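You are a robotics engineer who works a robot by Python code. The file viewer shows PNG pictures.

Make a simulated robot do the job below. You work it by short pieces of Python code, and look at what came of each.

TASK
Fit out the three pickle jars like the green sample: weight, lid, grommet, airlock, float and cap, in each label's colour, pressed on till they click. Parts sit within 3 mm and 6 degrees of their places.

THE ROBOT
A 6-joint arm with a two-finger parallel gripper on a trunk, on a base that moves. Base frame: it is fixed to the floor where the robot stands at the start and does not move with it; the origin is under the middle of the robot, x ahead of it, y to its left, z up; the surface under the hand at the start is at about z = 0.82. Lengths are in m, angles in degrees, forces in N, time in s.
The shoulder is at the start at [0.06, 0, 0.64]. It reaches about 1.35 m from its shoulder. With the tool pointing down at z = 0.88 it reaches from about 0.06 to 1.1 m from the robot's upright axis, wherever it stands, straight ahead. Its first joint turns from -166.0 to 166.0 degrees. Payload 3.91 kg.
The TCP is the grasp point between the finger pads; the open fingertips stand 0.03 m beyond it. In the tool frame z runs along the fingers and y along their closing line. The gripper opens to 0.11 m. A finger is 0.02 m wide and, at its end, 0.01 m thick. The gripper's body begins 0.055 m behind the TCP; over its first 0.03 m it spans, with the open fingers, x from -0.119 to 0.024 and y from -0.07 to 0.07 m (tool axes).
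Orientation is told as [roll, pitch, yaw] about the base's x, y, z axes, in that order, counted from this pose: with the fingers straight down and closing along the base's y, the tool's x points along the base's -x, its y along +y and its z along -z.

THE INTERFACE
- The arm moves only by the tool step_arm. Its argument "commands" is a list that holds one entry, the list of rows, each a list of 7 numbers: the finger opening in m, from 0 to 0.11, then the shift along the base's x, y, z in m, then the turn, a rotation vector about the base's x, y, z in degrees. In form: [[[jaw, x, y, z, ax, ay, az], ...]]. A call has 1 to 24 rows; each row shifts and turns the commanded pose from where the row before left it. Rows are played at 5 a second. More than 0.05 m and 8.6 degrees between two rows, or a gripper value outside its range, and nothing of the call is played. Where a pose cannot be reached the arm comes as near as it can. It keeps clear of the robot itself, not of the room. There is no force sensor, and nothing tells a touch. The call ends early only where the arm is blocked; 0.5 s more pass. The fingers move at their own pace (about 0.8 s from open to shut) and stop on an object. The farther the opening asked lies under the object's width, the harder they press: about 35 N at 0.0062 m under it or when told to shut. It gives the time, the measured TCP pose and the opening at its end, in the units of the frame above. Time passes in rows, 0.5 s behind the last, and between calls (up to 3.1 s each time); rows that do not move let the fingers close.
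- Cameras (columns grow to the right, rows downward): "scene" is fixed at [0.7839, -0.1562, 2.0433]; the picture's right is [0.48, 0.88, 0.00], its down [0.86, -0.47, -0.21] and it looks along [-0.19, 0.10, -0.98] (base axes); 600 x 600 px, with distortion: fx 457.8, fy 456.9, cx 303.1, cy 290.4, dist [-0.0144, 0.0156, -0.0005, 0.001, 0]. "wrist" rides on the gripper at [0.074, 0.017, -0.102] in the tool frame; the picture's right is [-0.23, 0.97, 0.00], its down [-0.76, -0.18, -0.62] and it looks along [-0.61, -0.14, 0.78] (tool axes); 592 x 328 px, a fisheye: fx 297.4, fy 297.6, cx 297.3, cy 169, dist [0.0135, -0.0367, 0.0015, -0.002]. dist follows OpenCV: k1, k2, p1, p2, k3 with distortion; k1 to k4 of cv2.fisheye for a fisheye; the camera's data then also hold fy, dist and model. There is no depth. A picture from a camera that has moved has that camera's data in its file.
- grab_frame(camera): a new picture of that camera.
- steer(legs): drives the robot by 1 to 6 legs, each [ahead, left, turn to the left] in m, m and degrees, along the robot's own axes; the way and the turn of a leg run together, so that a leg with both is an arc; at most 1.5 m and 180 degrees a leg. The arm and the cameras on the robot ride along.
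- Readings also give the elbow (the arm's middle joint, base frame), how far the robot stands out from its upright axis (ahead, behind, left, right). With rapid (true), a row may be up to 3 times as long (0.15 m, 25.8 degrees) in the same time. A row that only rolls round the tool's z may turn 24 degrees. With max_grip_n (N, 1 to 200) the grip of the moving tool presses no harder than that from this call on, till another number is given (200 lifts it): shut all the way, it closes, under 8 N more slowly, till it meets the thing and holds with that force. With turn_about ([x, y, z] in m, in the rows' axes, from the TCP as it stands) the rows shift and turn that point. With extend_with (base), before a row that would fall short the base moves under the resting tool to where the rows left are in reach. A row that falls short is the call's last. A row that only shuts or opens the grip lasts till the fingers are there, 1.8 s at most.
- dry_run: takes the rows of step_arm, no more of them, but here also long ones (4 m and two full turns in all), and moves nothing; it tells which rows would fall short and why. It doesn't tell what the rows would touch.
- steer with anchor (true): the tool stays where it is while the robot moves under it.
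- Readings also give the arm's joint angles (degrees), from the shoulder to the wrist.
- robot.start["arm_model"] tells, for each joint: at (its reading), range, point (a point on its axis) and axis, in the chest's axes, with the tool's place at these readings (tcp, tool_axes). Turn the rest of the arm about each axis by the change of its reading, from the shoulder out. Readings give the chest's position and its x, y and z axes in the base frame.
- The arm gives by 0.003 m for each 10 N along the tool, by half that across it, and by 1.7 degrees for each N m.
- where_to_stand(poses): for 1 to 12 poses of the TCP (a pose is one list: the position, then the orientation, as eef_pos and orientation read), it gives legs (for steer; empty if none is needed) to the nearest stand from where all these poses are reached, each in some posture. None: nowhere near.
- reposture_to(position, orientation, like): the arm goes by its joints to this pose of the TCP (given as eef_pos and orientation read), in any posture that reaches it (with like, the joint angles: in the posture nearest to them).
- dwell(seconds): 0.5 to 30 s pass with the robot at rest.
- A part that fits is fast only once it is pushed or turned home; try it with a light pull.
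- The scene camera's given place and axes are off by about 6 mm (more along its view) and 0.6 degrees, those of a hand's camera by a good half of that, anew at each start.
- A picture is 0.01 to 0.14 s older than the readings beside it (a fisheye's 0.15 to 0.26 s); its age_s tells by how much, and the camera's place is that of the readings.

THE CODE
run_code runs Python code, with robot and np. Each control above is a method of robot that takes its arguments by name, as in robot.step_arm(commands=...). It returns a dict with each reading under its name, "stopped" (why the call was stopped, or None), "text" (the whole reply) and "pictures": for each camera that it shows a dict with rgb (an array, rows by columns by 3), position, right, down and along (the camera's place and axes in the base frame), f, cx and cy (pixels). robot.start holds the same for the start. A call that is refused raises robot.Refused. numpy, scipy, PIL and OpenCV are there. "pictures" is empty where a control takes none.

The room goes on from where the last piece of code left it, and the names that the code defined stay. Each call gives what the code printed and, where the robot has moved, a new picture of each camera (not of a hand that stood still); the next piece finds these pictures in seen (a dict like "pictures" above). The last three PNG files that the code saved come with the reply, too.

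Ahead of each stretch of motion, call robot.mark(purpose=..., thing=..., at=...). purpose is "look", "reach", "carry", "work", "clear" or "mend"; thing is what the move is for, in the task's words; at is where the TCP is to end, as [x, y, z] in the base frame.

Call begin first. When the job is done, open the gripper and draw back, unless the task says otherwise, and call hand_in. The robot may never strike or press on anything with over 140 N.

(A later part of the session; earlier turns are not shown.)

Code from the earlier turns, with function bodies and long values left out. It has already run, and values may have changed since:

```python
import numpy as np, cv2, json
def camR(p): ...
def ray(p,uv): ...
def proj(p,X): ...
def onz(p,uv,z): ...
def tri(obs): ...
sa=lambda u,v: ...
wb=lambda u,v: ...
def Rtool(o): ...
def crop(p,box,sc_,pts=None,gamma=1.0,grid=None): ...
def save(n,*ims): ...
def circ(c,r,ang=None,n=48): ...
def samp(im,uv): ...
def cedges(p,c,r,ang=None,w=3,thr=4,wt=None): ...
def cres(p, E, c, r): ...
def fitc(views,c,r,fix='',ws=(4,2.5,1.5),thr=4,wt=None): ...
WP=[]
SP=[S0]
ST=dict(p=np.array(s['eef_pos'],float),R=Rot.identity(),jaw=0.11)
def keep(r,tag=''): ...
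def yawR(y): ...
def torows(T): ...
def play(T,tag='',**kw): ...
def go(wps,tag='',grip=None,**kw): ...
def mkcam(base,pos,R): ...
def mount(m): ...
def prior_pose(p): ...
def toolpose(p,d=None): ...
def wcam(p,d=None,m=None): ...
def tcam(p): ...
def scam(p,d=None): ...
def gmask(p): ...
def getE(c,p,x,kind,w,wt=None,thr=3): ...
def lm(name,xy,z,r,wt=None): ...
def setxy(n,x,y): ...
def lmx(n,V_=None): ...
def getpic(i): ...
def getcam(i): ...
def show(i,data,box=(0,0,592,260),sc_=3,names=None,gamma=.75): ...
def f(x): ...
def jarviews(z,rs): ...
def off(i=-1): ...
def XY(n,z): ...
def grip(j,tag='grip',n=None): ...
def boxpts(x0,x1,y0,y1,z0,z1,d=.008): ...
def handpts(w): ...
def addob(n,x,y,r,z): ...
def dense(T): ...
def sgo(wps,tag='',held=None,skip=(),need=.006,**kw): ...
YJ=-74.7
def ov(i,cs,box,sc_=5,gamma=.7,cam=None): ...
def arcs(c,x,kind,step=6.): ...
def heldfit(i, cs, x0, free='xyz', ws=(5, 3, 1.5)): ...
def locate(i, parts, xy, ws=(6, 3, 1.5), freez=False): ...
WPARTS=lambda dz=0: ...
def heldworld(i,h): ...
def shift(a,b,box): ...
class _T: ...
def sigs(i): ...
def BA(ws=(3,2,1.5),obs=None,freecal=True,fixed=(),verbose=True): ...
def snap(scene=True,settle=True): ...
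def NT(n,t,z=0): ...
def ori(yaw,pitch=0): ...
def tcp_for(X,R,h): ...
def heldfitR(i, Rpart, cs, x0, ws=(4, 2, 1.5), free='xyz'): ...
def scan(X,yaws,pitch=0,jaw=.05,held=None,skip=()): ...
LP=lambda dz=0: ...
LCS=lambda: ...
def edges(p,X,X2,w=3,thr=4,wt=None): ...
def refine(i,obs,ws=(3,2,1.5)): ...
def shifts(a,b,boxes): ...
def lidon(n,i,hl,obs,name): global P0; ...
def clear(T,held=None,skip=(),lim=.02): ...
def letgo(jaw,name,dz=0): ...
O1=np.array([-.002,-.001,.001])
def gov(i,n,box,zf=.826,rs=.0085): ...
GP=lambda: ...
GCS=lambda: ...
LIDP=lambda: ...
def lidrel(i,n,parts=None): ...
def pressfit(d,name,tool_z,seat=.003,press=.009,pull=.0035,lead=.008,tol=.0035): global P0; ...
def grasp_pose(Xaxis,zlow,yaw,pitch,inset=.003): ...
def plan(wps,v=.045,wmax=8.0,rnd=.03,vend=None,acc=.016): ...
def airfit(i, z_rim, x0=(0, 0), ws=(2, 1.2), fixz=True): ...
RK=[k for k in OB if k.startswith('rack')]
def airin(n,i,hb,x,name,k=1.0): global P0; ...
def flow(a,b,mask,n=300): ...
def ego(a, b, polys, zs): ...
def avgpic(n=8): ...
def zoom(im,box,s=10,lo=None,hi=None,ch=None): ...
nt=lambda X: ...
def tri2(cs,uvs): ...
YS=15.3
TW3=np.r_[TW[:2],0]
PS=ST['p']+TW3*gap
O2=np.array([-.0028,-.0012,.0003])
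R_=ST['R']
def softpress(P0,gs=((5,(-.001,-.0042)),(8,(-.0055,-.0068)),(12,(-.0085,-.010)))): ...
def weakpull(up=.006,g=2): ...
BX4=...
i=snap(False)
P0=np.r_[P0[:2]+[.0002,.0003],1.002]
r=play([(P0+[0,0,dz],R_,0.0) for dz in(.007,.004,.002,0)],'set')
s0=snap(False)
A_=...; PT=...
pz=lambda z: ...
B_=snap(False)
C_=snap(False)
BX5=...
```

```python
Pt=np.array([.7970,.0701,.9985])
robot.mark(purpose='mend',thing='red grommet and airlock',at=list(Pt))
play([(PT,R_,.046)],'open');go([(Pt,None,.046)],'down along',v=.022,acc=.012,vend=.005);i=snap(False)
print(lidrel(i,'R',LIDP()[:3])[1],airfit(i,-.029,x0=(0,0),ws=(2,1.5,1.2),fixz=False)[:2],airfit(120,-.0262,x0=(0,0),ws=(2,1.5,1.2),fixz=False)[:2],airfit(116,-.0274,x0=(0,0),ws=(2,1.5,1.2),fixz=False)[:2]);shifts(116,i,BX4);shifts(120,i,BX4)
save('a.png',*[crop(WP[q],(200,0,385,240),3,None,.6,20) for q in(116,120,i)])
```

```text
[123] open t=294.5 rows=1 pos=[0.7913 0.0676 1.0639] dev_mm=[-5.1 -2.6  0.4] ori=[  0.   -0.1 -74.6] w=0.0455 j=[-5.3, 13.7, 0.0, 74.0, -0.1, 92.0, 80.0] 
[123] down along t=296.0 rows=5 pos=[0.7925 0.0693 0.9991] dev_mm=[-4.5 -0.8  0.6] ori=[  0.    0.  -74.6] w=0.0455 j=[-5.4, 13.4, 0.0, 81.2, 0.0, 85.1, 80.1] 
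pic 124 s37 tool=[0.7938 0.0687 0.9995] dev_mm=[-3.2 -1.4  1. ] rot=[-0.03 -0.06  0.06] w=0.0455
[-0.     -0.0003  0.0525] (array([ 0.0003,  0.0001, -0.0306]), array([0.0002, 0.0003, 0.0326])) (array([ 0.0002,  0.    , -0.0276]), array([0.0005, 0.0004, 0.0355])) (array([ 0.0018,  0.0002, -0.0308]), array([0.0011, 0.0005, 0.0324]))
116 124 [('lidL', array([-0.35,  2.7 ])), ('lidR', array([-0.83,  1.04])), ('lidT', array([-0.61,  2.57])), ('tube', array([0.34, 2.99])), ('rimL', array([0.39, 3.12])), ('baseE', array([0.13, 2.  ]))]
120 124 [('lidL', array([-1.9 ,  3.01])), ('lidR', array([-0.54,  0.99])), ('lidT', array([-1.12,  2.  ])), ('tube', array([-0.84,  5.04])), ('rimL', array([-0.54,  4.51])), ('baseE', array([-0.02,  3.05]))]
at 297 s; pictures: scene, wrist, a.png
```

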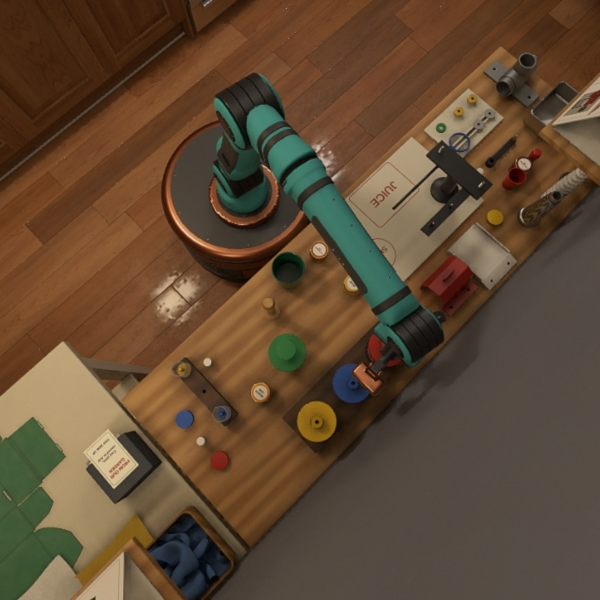

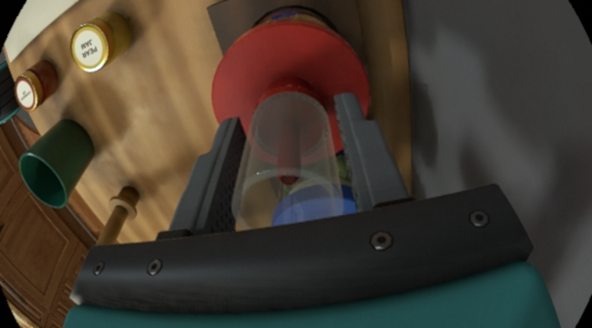

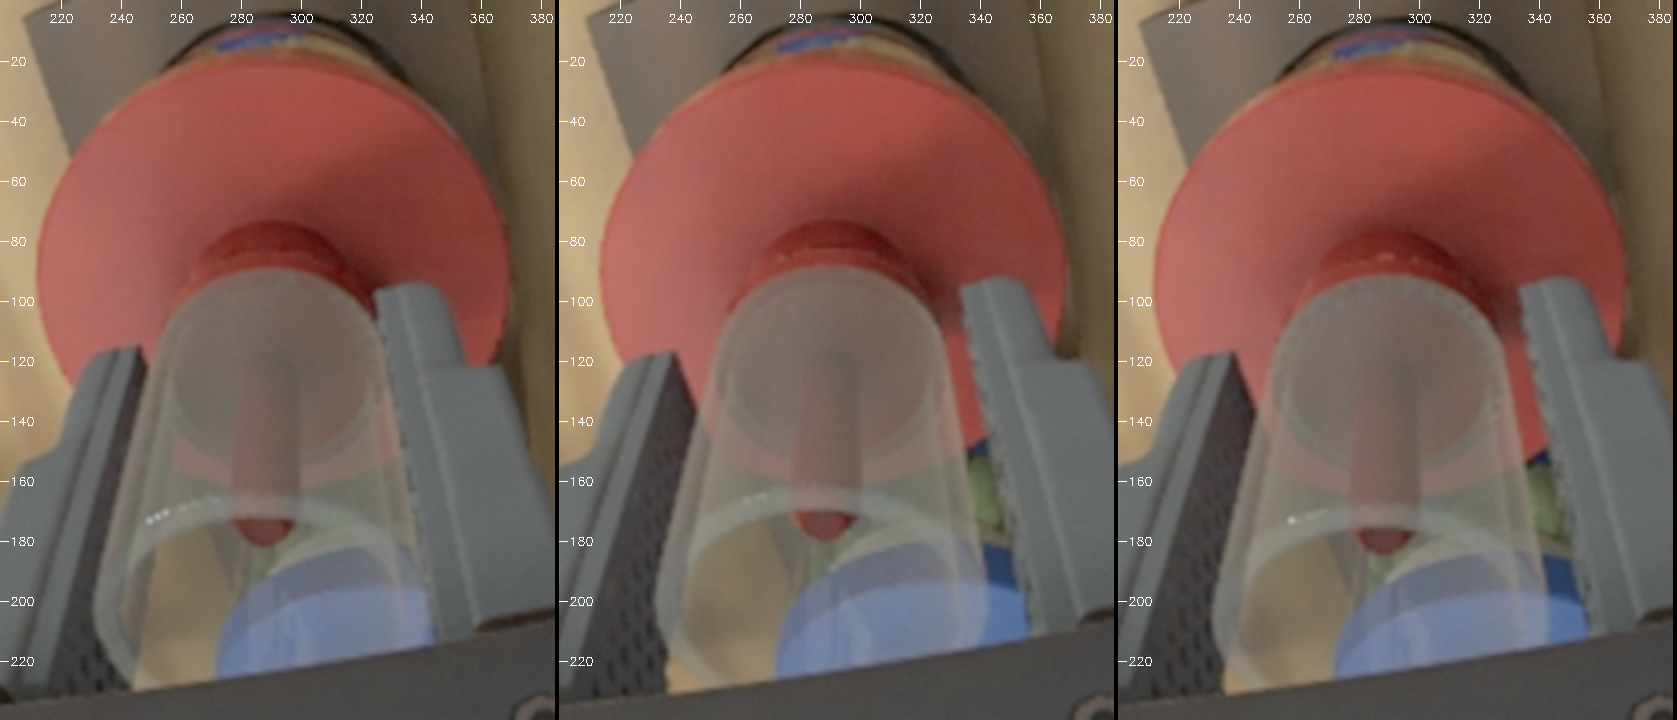

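```python
robot.mark(purpose='mend',thing='red grommet and airlock',at=list(Pt+[0,0,.004]))
play([(Pt,R_,0.0)],'weak grip',max_grip_n=1);a=snap(False)
play([(Pt+[0,0,dz],R_,0.0) for dz in(.0013,.0026,.004)],'light pull');b=snap(False)
for q in(a,b):print(lidrel(q,'R',LIDP()[:3])[1])
shifts(i,a,BX4);shifts(a,b,BX4)
save('a.png',*[crop(WP[q],(200,0,385,240),4,None,.6,20) for q in(a,b)])
```

```text
[124] weak grip t=297.5 rows=1 pos=[0.7941 0.0674 0.9996] dev_mm=[-2.9 -2.7  1.1] ori=[  0.1  -0.2 -74.7] w=0.0372 j=[-5.4, 13.5, 0.0, 81.1, -0.1, 85.2, 80.1] 
pic 125 s37 tool=[0.7939 0.0686 0.9997] dev_mm=[-3.1 -1.5  1.2] rot=[-0.08 -0.08  0.01] w=0.0372
[125] light pull t=299.1 rows=3 pos=[0.7938 0.0688 1.0024] dev_mm=[-3.2 -1.3 -0.1] ori=[  0.   -0.2 -74.7] w=0.0377 j=[-5.4, 13.5, 0.0, 80.7, -0.1, 85.7, 80.1] 
pic 126 s37 tool=[0.7939 0.0689 1.0028] dev_mm=[-3.1 -1.2  0.3] rot=[-0.11  0.07 -0.01] w=0.0377
[-0.     -0.0003  0.0526]
[-0.0004 -0.0007  0.0567]
124 125 [('lidL', array([-0.04, -0.35])), ('lidR', array([0.2 , 0.16])), ('lidT', array([ 0.17, -0.08])), ('tube', array([ 0.1 , -0.64])), ('rimL', array([ 0.4 , -0.97])), ('baseE', array([ 0.34, -0.3 ]))]
125 126 [('lidL', array([ 1.43, -1.48])), ('lidR', array([-0.66,  0.15])), ('lidT', array([ 0.26, -0.23])), ('tube', array([-0.69, -0.18])), ('rimL', array([-0.26, -0.01])), ('baseE', array([0.64, 0.24]))]
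at 300 s; pictures: scene, wrist, a.png
```

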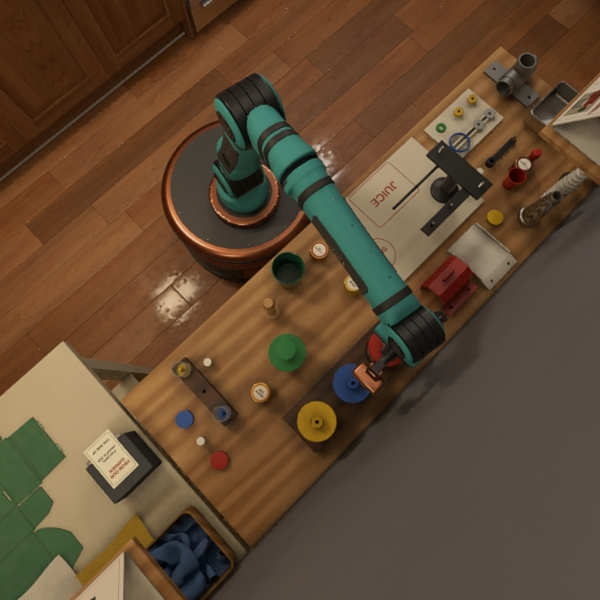

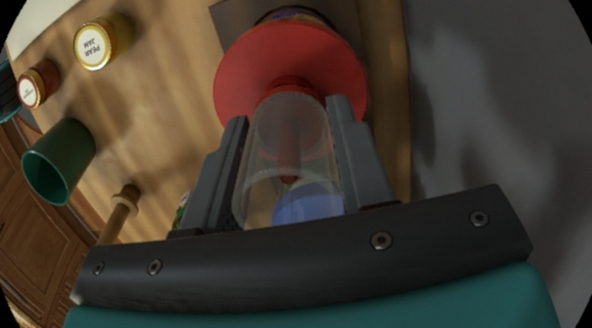

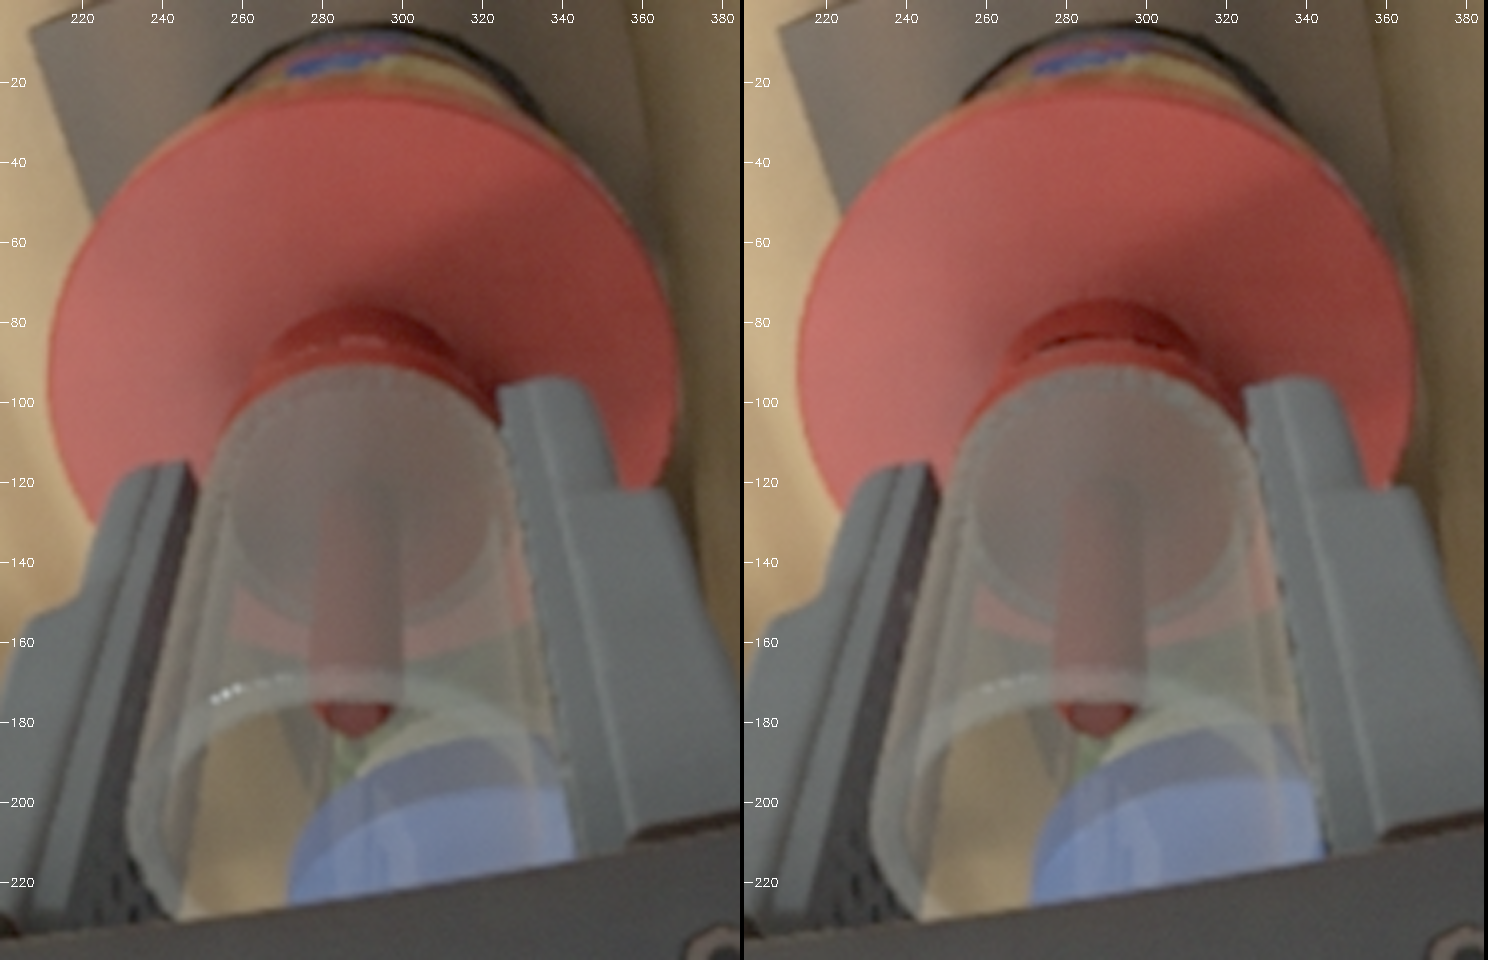

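```python
HA2=(.019,-.030,.056,.0375)
H=PS-TW3*.003;H[2]=.912
wps=[(ST['p']+[0,0,.055],),(NT(.765,-.30,1.058),YJ),(NT(.71,-.46,1.04),-55),(NT(.53,-.578,.99),YS),(H+[0,0,.03],YS),(H,YS),(np.r_[H[:2],.8825],YS)]
T=plan(wps,v=.045,vend=.004);w=clear(dense(T[2:]),HA2,RK);print(len(T),w)
robot.mark(purpose='mend',thing='red grommet and airlock',at=list(T[-1][0]))
if all(v[0]>.003 for v in w.values()):
    play([(ST['p'].copy(),ST['R'],0.0)]+T,'to rack edge',max_grip_n=200);i=snap(True)
    print(nt(toolpose(WP[i])[0]));RS=ST['R']
    save('a.png',*[crop(WP[q],(220,0,420,200),4,None,.7,20) for q in(90,i)])
```

```text
23 {('held', 'jRc'): (0.0071, 0), ('fingers', 'aY'): (0.0179, 36)}
[126] to rack edge t=305.6 rows=24 pos=[ 0.6428 -0.4198  0.8829] dev_mm=[-3.  -0.2  0.4] ori=[-0.1  0.2 15.1] w=0.0365 j=[35.8, 13.0, 0.0, 94.0, -0.2, 72.8, -51.0] 
pic 127 s38 tool=[ 0.6431 -0.4208  0.8824] dev_mm=[-2.7 -1.1 -0.1] rot=[-0.09  0.14 -0.15] w=0.0365
[[ 0.5093 -0.5755  0.8824]]
at 306 s; pictures: scene, wrist, a.png
```

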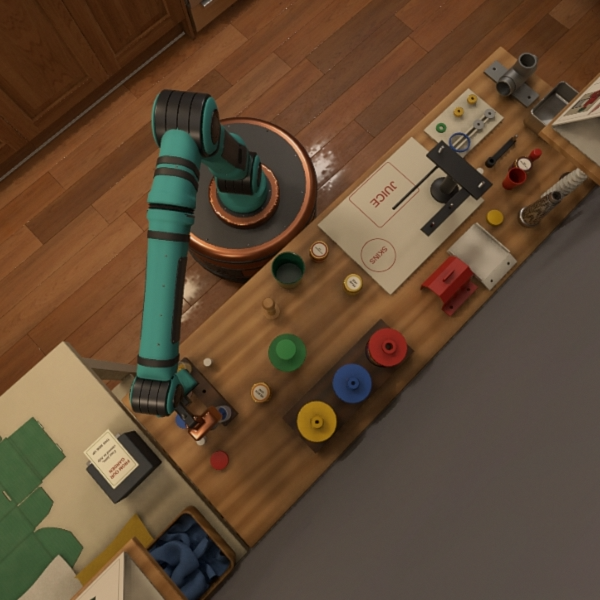

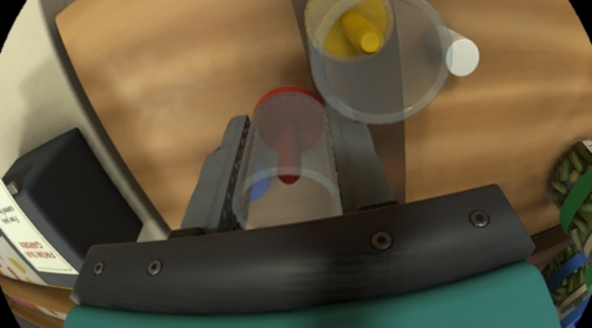

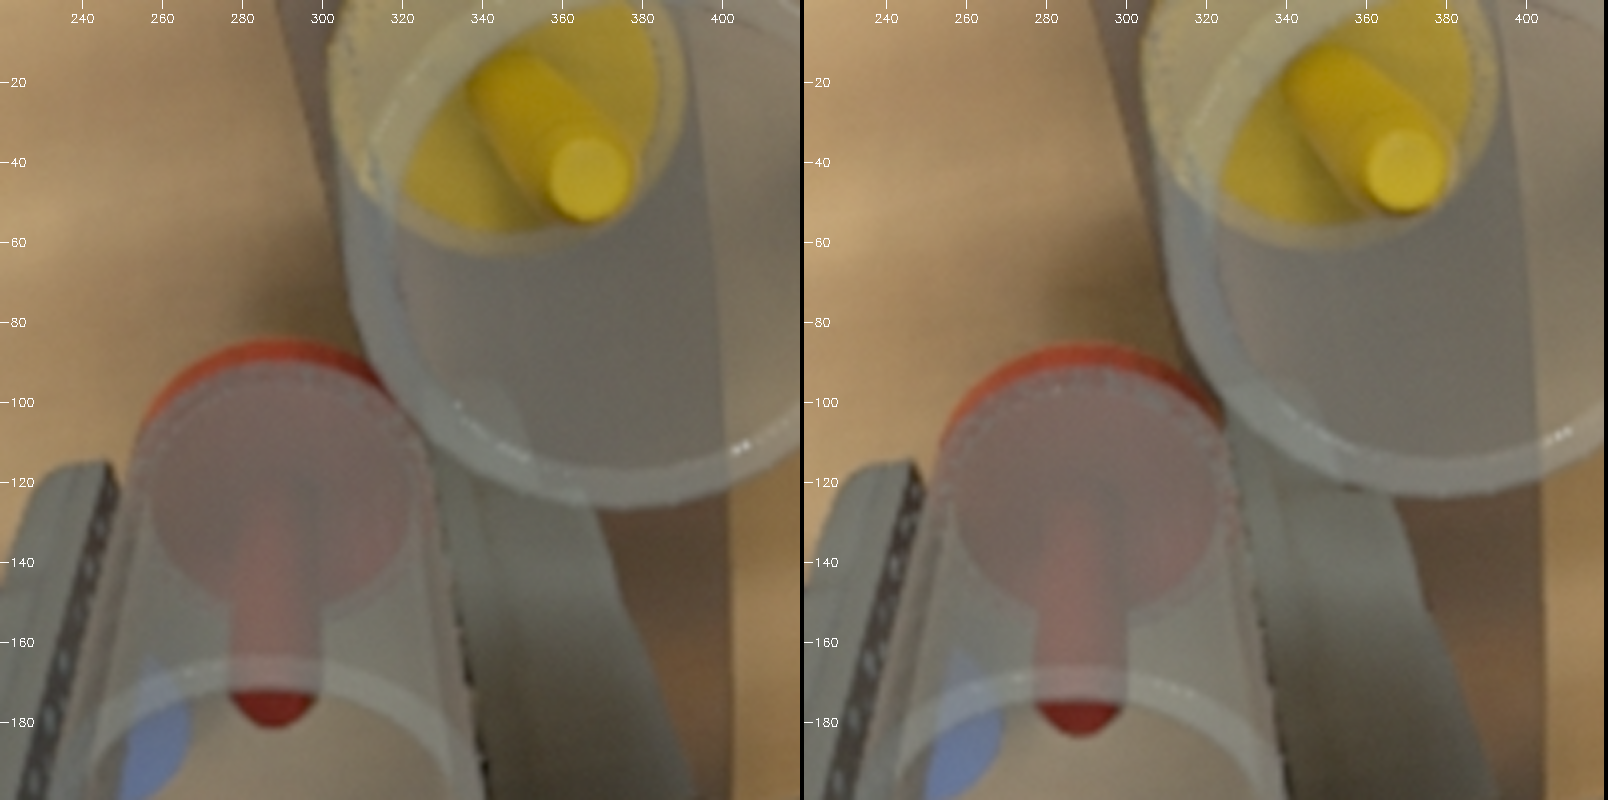

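```python
def redness(i):
    a=WP[i]['rgb'][78:83,284:300].astype(float).mean((0,1));return round(a[0]/a[1],2)
print('ref',redness(90),redness(94),redness(127))
Pz=PS.copy();Pz[2]=.8825
robot.mark(purpose='mend',thing='red grommet',at=list(Pz))
for ov_ in(.004,.007,.010):
    play([(Pz+TW3*x,RS,0.0) for x in(ov_*.4,ov_,ov_)],'press on edge')
    play([(Pz+TW3*x,RS,0.0) for x in(ov_*.3,-.003)],'off edge');b=snap(False)
    print(ov_,redness(b))
    if redness(b)>1.9:break
save('a.png',*[crop(WP[q],(220,40,360,200),5,None,.7,20) for q in(127,b)])
```

```text
ref 1.38 2.17 1.37
[127] press on edge t=306.8 rows=3 pos=[ 0.643  -0.4197  0.8821] dev_mm=[-1.  -6.8 -0.4] ori=[-0.7  0.  15.1] w=0.0365 j=[35.5, 12.5, 0.0, 94.7, -0.5, 72.0, -50.5] 
[127] off edge t=307.8 rows=2 pos=[ 0.6421 -0.4216  0.8825] dev_mm=[-3.7 -2.   0. ] ori=[-0.1  0.2 15.2] w=0.0365 j=[35.9, 13.0, 0.0, 94.0, -0.1, 72.8, -51.0] 
pic 128 s38 tool=[ 0.6424 -0.4216  0.8826] dev_mm=[-3.4 -2.   0.1] rot=[-0.11  0.19 -0.1 ] w=0.0365
0.004 1.36
[128] press on edge t=309.1 rows=3 pos=[ 0.6425 -0.418   0.8822] dev_mm=[-0.7 -8.  -0.3] ori=[-1.5  0.  15. ] w=0.0365 j=[35.3, 12.1, 0.0, 95.1, -1.0, 71.3, -50.0] 
[128] off edge t=310.3 rows=2 pos=[ 0.6435 -0.421   0.8825] dev_mm=[-2.3 -1.4  0. ] ori=[-0.1  0.1 15.1] w=0.0365 j=[35.9, 13.0, 0.0, 94.1, -0.1, 72.8, -51.1] 
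pic 129 s38 tool=[ 0.6436 -0.421   0.8824] dev_mm=[-2.2 -1.3 -0.1] rot=[-0.09  0.14 -0.15] w=0.0365
0.007 1.36
[129] press on edge t=311.4 rows=3 pos=[ 0.6423 -0.4171  0.8822] dev_mm=[ -0.1 -10.   -0.3] ori=[-1.8 -0.2 15. ] w=0.0365 j=[35.2, 11.9, 0.0, 95.3, -1.2, 70.9, -49.8] 
[129] off edge t=312.9 rows=2 pos=[ 0.6427 -0.4224  0.8823] dev_mm=[-3.1 -2.8 -0.2] ori=[-0.1  0.2 15.2] w=0.0365 j=[36.0, 13.0, 0.0, 94.1, -0.1, 72.8, -51.2] 
pic 130 s38 tool=[ 0.642  -0.4224  0.8825] dev_mm=[-3.8 -2.8 -0. ] rot=[-0.11  0.16 -0.12] w=0.0365
0.01 1.36
at 313 s; pictures: scene, wrist, a.png
```

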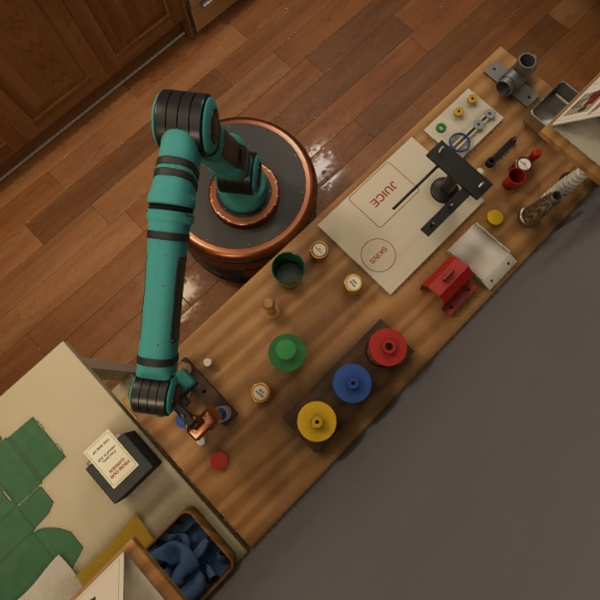

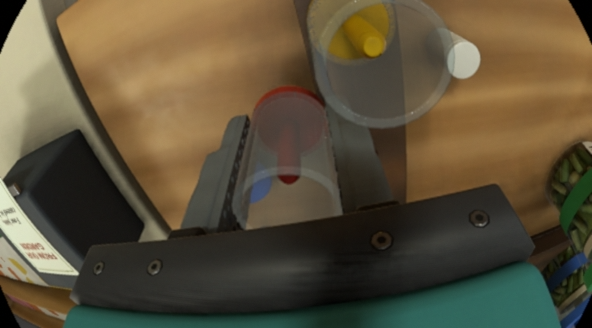

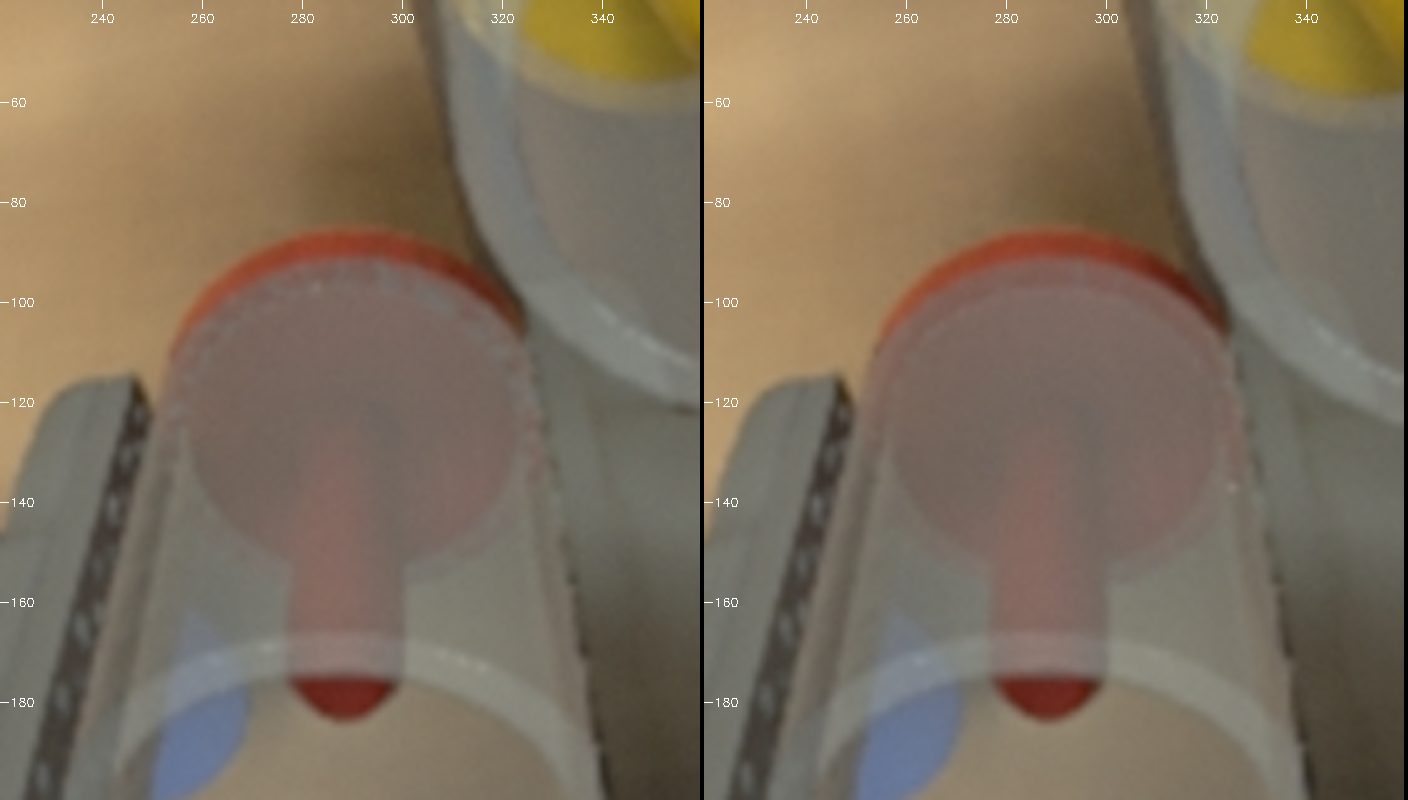

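```python
robot.mark(purpose='mend',thing='red grommet',at=list(Pz))
Pl=PS.copy();Pl[2]=.8808
for ov_,up in((.0025,.0042),(.0055,.0058),(.010,.008)):
    play([(Pl-TW3*.002,RS,0.0),(Pl+TW3*ov_*.5,RS,0.0),(Pl+TW3*ov_,RS,0.0),(Pl+TW3*ov_+[0,0,up*.5],RS,0.0),(Pl+TW3*ov_+[0,0,up],RS,0.0)],'draw along edge');a=snap(False)
    play([(Pl+TW3*ov_*.3+[0,0,(up+.003)/2],RS,0.0),(Pl-TW3*.003+[0,0,.003],RS,0.0)],'off edge');b=snap(False)
    print(ov_,redness(b))
    if redness(b)>1.7:break
save('a.png',*[crop(WP[q],(220,40,360,200),5,None,.7,20) for q in(127,b)])
```

```text
[130] draw along edge t=314.8 rows=5 pos=[ 0.6428 -0.4191  0.8833] dev_mm=[-1.6 -4.8 -1.7] ori=[-0.4  0.2 15.2] w=0.0364 j=[35.7, 12.6, 0.0, 94.4, -0.4, 72.5, -50.8] 
pic 131 s38 tool=[ 0.6428 -0.4187  0.8839] dev_mm=[-1.6 -4.4 -1.1] rot=[-0.42  0.08 -0.11] w=0.0364
[131] off edge t=317.0 rows=2 pos=[ 0.6436 -0.4213  0.8835] dev_mm=[-2.2 -1.7 -0.3] ori=[ 0.   0.2 15.1] w=0.0362 j=[35.8, 13.0, 0.0, 93.9, -0.2, 72.9, -51.0] 
pic 132 s38 tool=[ 0.644  -0.4208  0.8838] dev_mm=[-1.8 -1.2 -0. ] rot=[-0.06  0.09 -0.12] w=0.0362
0.0025 1.36
[132] draw along edge t=318.7 rows=5 pos=[ 0.6407 -0.4171  0.8815] dev_mm=[-2.9 -5.7 -5.1] ori=[-1.4  0.1 15.2] w=0.0362 j=[35.3, 12.1, 0.0, 95.1, -1.1, 71.5, -50.1] 
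pic 133 s38 tool=[ 0.6408 -0.4168  0.8826] dev_mm=[-2.8 -5.4 -4. ] rot=[-1.58 -0.15 -0.16] w=0.0362
[133] off edge t=320.2 rows=2 pos=[ 0.6431 -0.4212  0.8843] dev_mm=[-2.7 -1.6  0.5] ori=[ 0.   0.1 15.3] w=0.0364 j=[35.9, 13.0, 0.0, 93.9, -0.1, 72.9, -51.0] 
pic 134 s38 tool=[ 0.6428 -0.4212  0.8829] dev_mm=[-3.  -1.6 -0.9] rot=[-0.12  0.19 -0.15] w=0.0364
0.0055 2.06
at 321 s; pictures: scene, wrist, a.png
```

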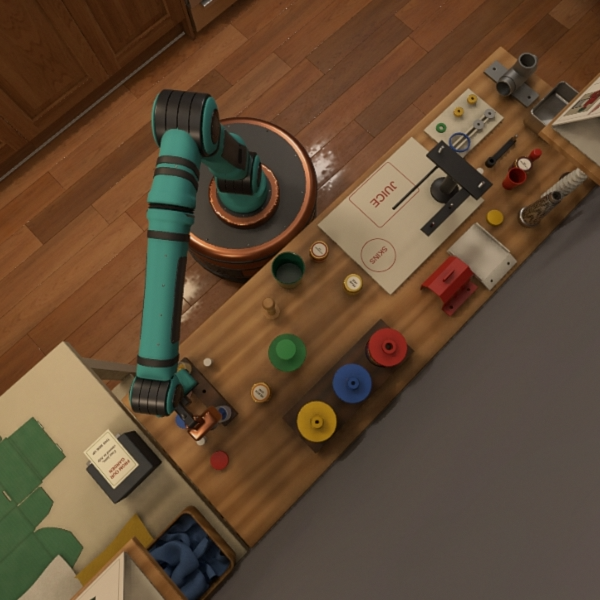

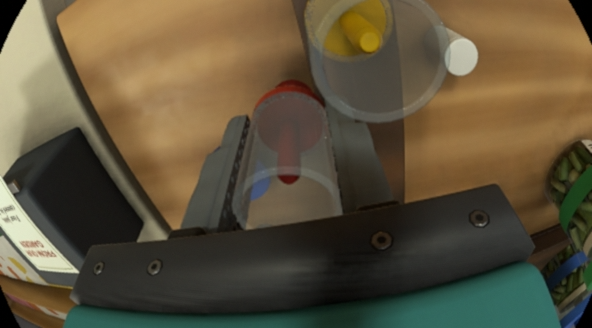

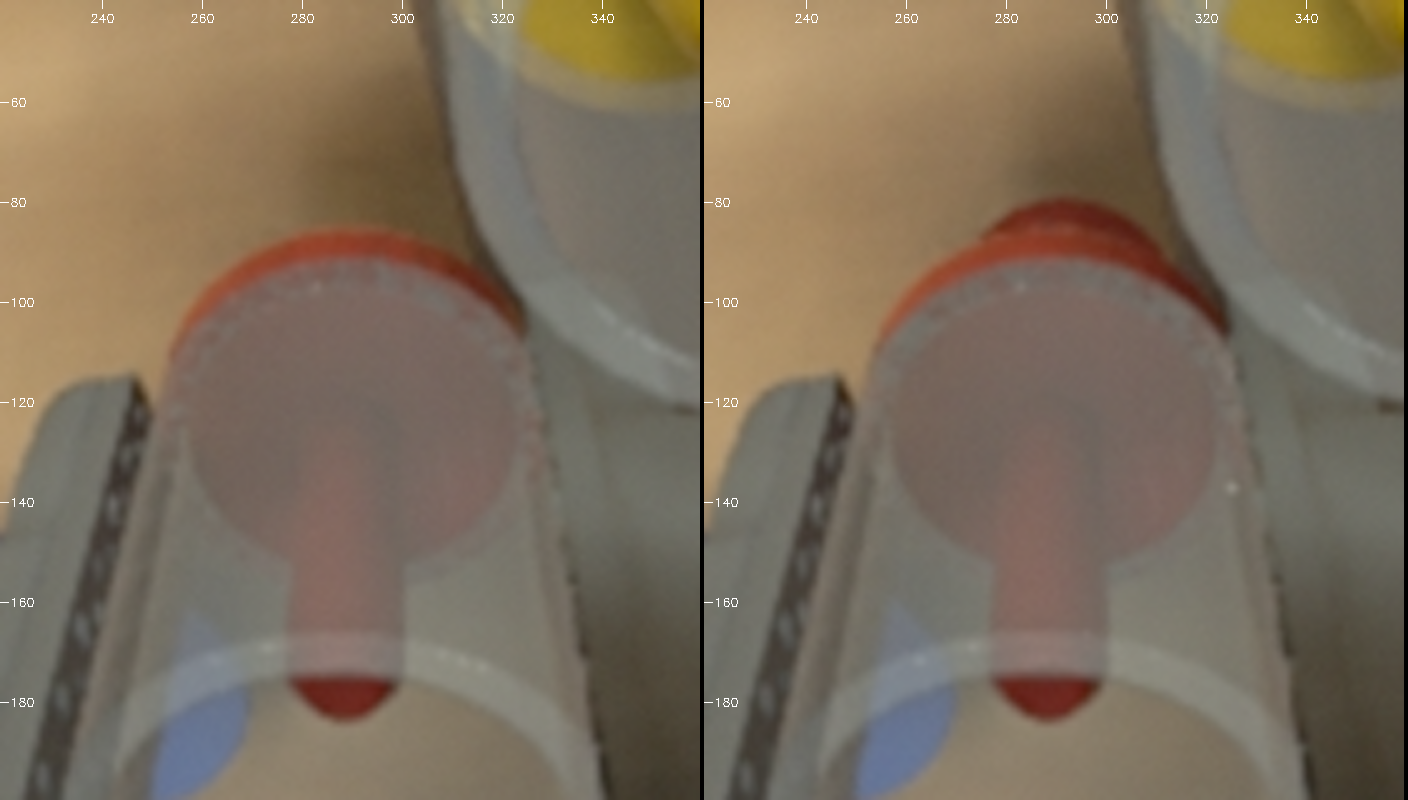

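```python
G0=NT(.502,-.596,.8817)-O2
robot.mark(purpose='mend',thing='red grommet',at=list(G0))
go([(G0,)],'guide grommet clear',v=.007,acc=.004)
H=NT(.5392,-.5388,.9060)-O2
robot.mark(purpose='mend',thing='red airlock',at=list(H))
wps=[(G0+[0,0,.06],),(H+[0,0,.03],YJ),(H,YJ)]
T=plan(wps,v=.03,acc=.010,rnd=.02,vend=.004);w=clear(dense(T[2:]),HA2,RK);print(len(T),w)
if all(v[0]>.004 for v in w.values()):
    play(T,'over rack hole');i=snap(False)
    shifts(95,i,dict(cL=(125,80,160,115),cR=(420,18,460,45),edge=(230,35,330,70),base=(262,82,318,100),tube=(272,165,305,186)))
    print(airfit(i,-0.0292,x0=(0,0),ws=(1.5,1.2))[:2])
    save('a.png',crop(WP[i],(80,0,520,260),4,None,.7,20))
```

```text
[134] guide grommet clear t=322.0 rows=4 pos=[ 0.6415 -0.4395  0.8837] dev_mm=[-2.8  1.7  2.3] ori=[ 0.4 -0.1 15.2] w=0.0364 j=[37.3, 14.1, 0.0, 92.5, 0.3, 73.4, -52.7] 
17 {('fingers', 'aY'): (0.0164, 0), ('fingers', 'aB'): (0.0156, 29)}
[134] over rack hole t=325.8 rows=17 pos=[ 0.6621 -0.3785  0.9064] dev_mm=[-3.  -2.3  0.7] ori=[ -0.1   0.3 -74.6] w=0.0364 j=[32.2, 11.8, 0.0, 93.1, 0.1, 75.1, 42.2] 
pic 135 s38 tool=[ 0.6621 -0.378   0.9067] dev_mm=[-3.  -1.8  1. ] rot=[0.26 0.17 0.24] w=0.0364
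95 135 [('cL', array([2.59, 1.05])), ('cR', array([4.24, 1.57])), ('edge', array([2.76, 1.35])), ('base', array([0.1 , 1.21])), ('tube', array([0.22, 3.55]))]
(array([-0.0003,  0.    , -0.0292]), array([-0.0003, -0.0001,  0.034 ]))
at 326 s; pictures: scene, wrist, a.png
```

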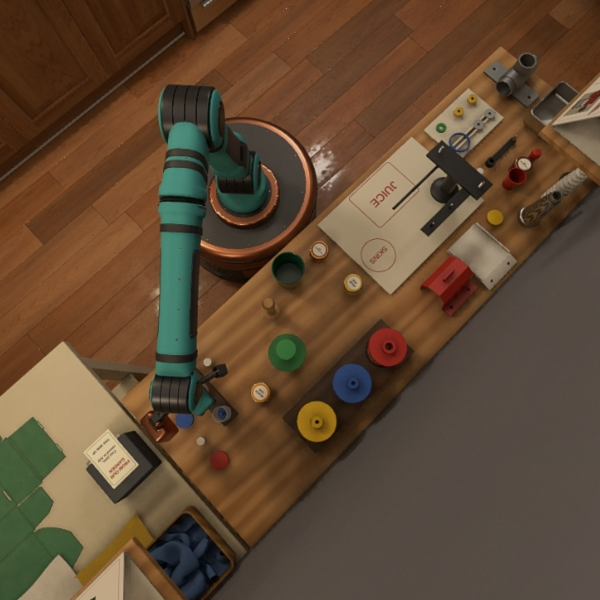

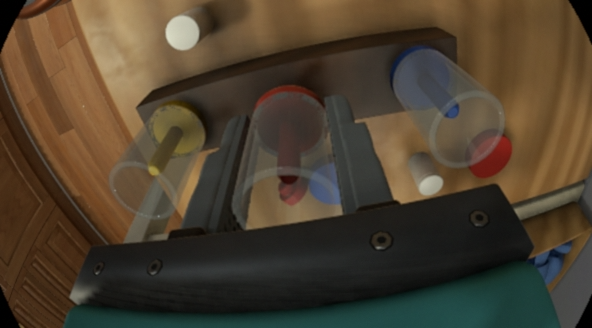

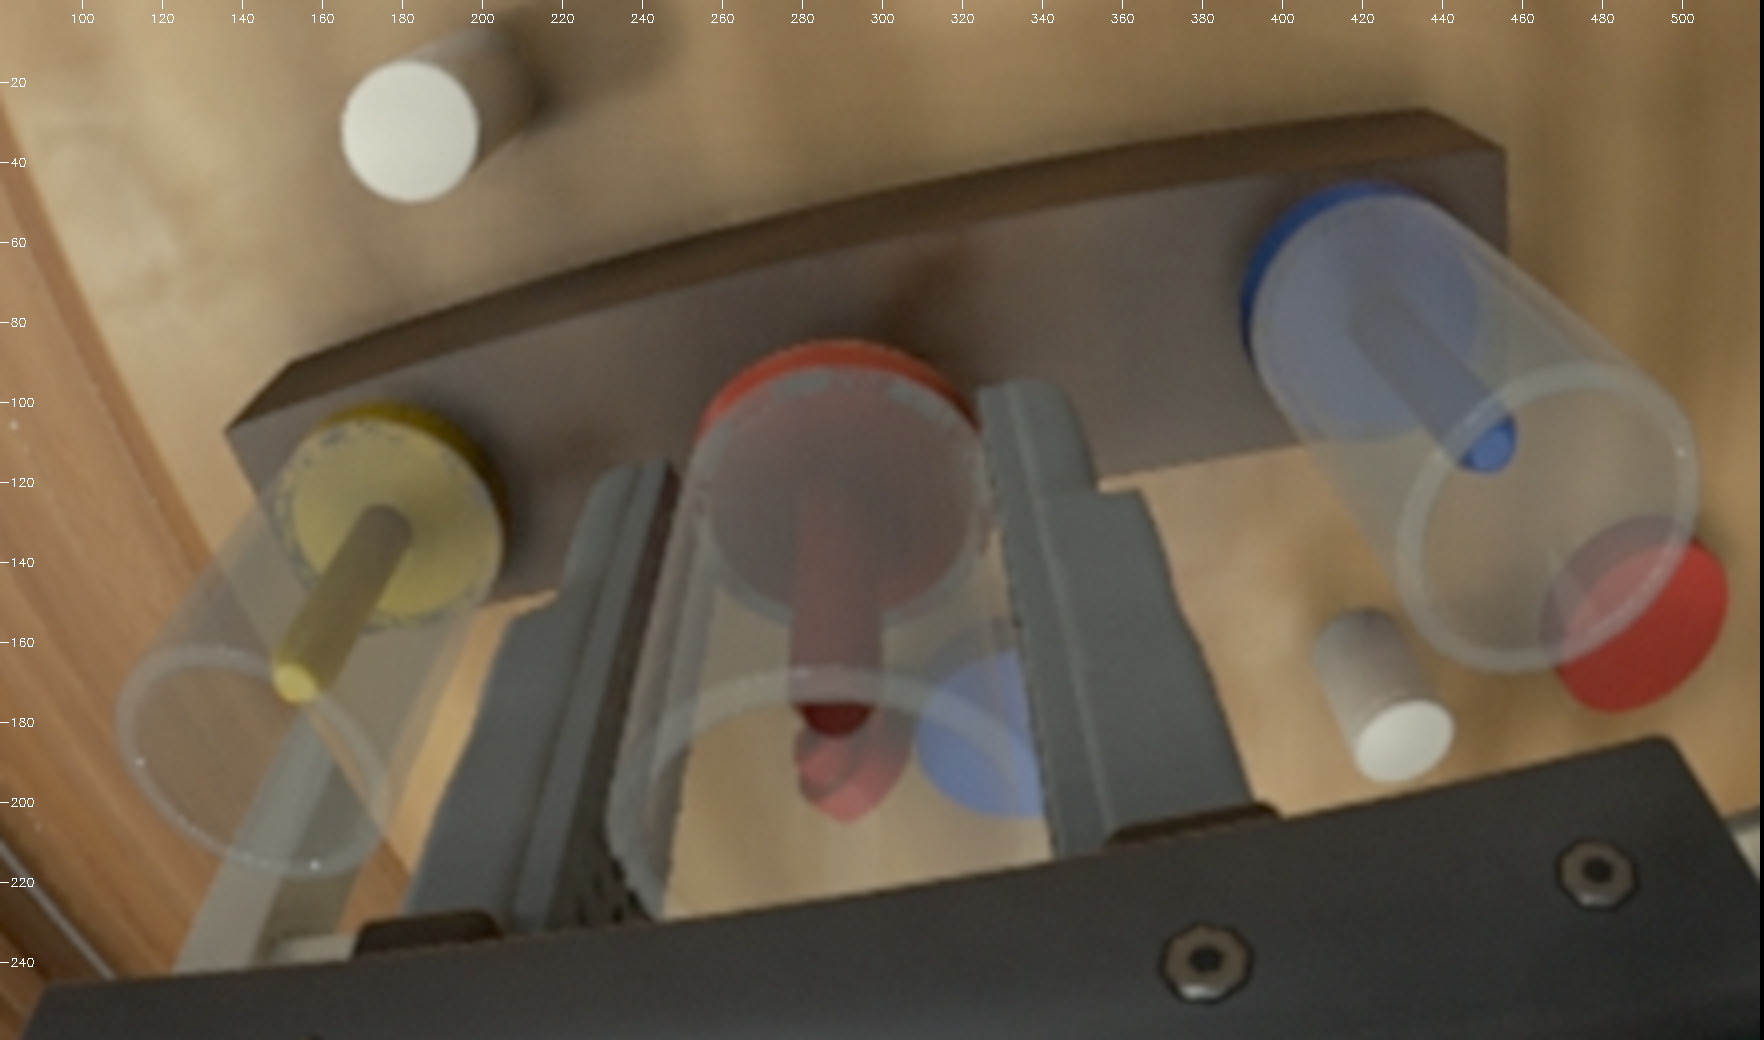

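```python
gx=onz(getcam(i),np.array([(293,191)]),.829)[0];print(nt(gx))
P0=ST['p']+NT(.0008,-.0003,0);P0[2]=.8807;R_=ST['R']
robot.mark(purpose='mend',thing='red airlock',at=list(P0))
r=play([(P0+[0,0,dz],R_,0.0) for dz in(.024,.020,.0155)],'enter')
if r['eef_pos'][2]>P0[2]+.0185: print('blocked');snap(False)
else:
    play([(P0+[0,0,dz],R_,0.0) for dz in(.009,.003,0.0)]+[(P0,R_,.048)],'set, open');PRK=P0.copy()
    H=np.r_[gx[:2],.905]-O1
    robot.mark(purpose='mend',thing='red grommet',at=list(H))
    wps=[(P0+[0,0,.07],None,.048),(H+[0,0,.035],None,.045),(H,None,.042)]
    T=plan(wps,v=.035,acc=.014,rnd=.015);addob('aR',*XY('aR',0)[:2],.019,.909);w=clear(dense(T[2:]),None,[]);print(len(T),w)
    if all(v[0]>.002 for v in w.values()):
        play(T,'gR hover');i=snap(True)
        save('a.png',crop(WP[i],(220,20,420,170),8,None,.7,10));save('b.png',crop(SP[-1],(140,380,220,460),10,None,.7,10))
```

```text
[[ 0.5189 -0.6269  0.829 ]]
[135] enter t=327.3 rows=3 pos=[ 0.6624 -0.3783  0.8959] dev_mm=[-3.5 -2.  -0.3] ori=[  0.    0.3 -74.5] w=0.0364 j=[32.2, 12.1, 0.0, 93.8, 0.2, 74.1, 42.2] 
[135] set, open t=328.4 rows=4 pos=[ 0.663  -0.3777  0.8813] dev_mm=[-2.9 -1.4  0.6] ori=[ -0.4   0.  -74.3] w=0.0482 j=[32.0, 12.3, 0.0, 95.1, -0.2, 72.6, 42.5] 
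7 {('fingers', 'aY'): (0.0134, 0), ('fingers', 'aB'): (0.011, 0), ('fingers', 'aR'): (0.0035, 0)}
[135] gR hover t=330.6 rows=7 pos=[ 0.6647 -0.4685  0.9041] dev_mm=[-3.3 -1.8  0.1] ori=[  0.    0.1 -74.6] w=0.0421 j=[37.8, 17.0, 0.0, 86.2, 0.1, 76.6, 36.8] 
pic 136 s39 tool=[ 0.6651 -0.4685  0.905 ] dev_mm=[-2.8 -1.7  1. ] rot=[0.16 0.03 0.13] w=0.0421
at 331 s; pictures: scene, wrist, a.png, b.png
```

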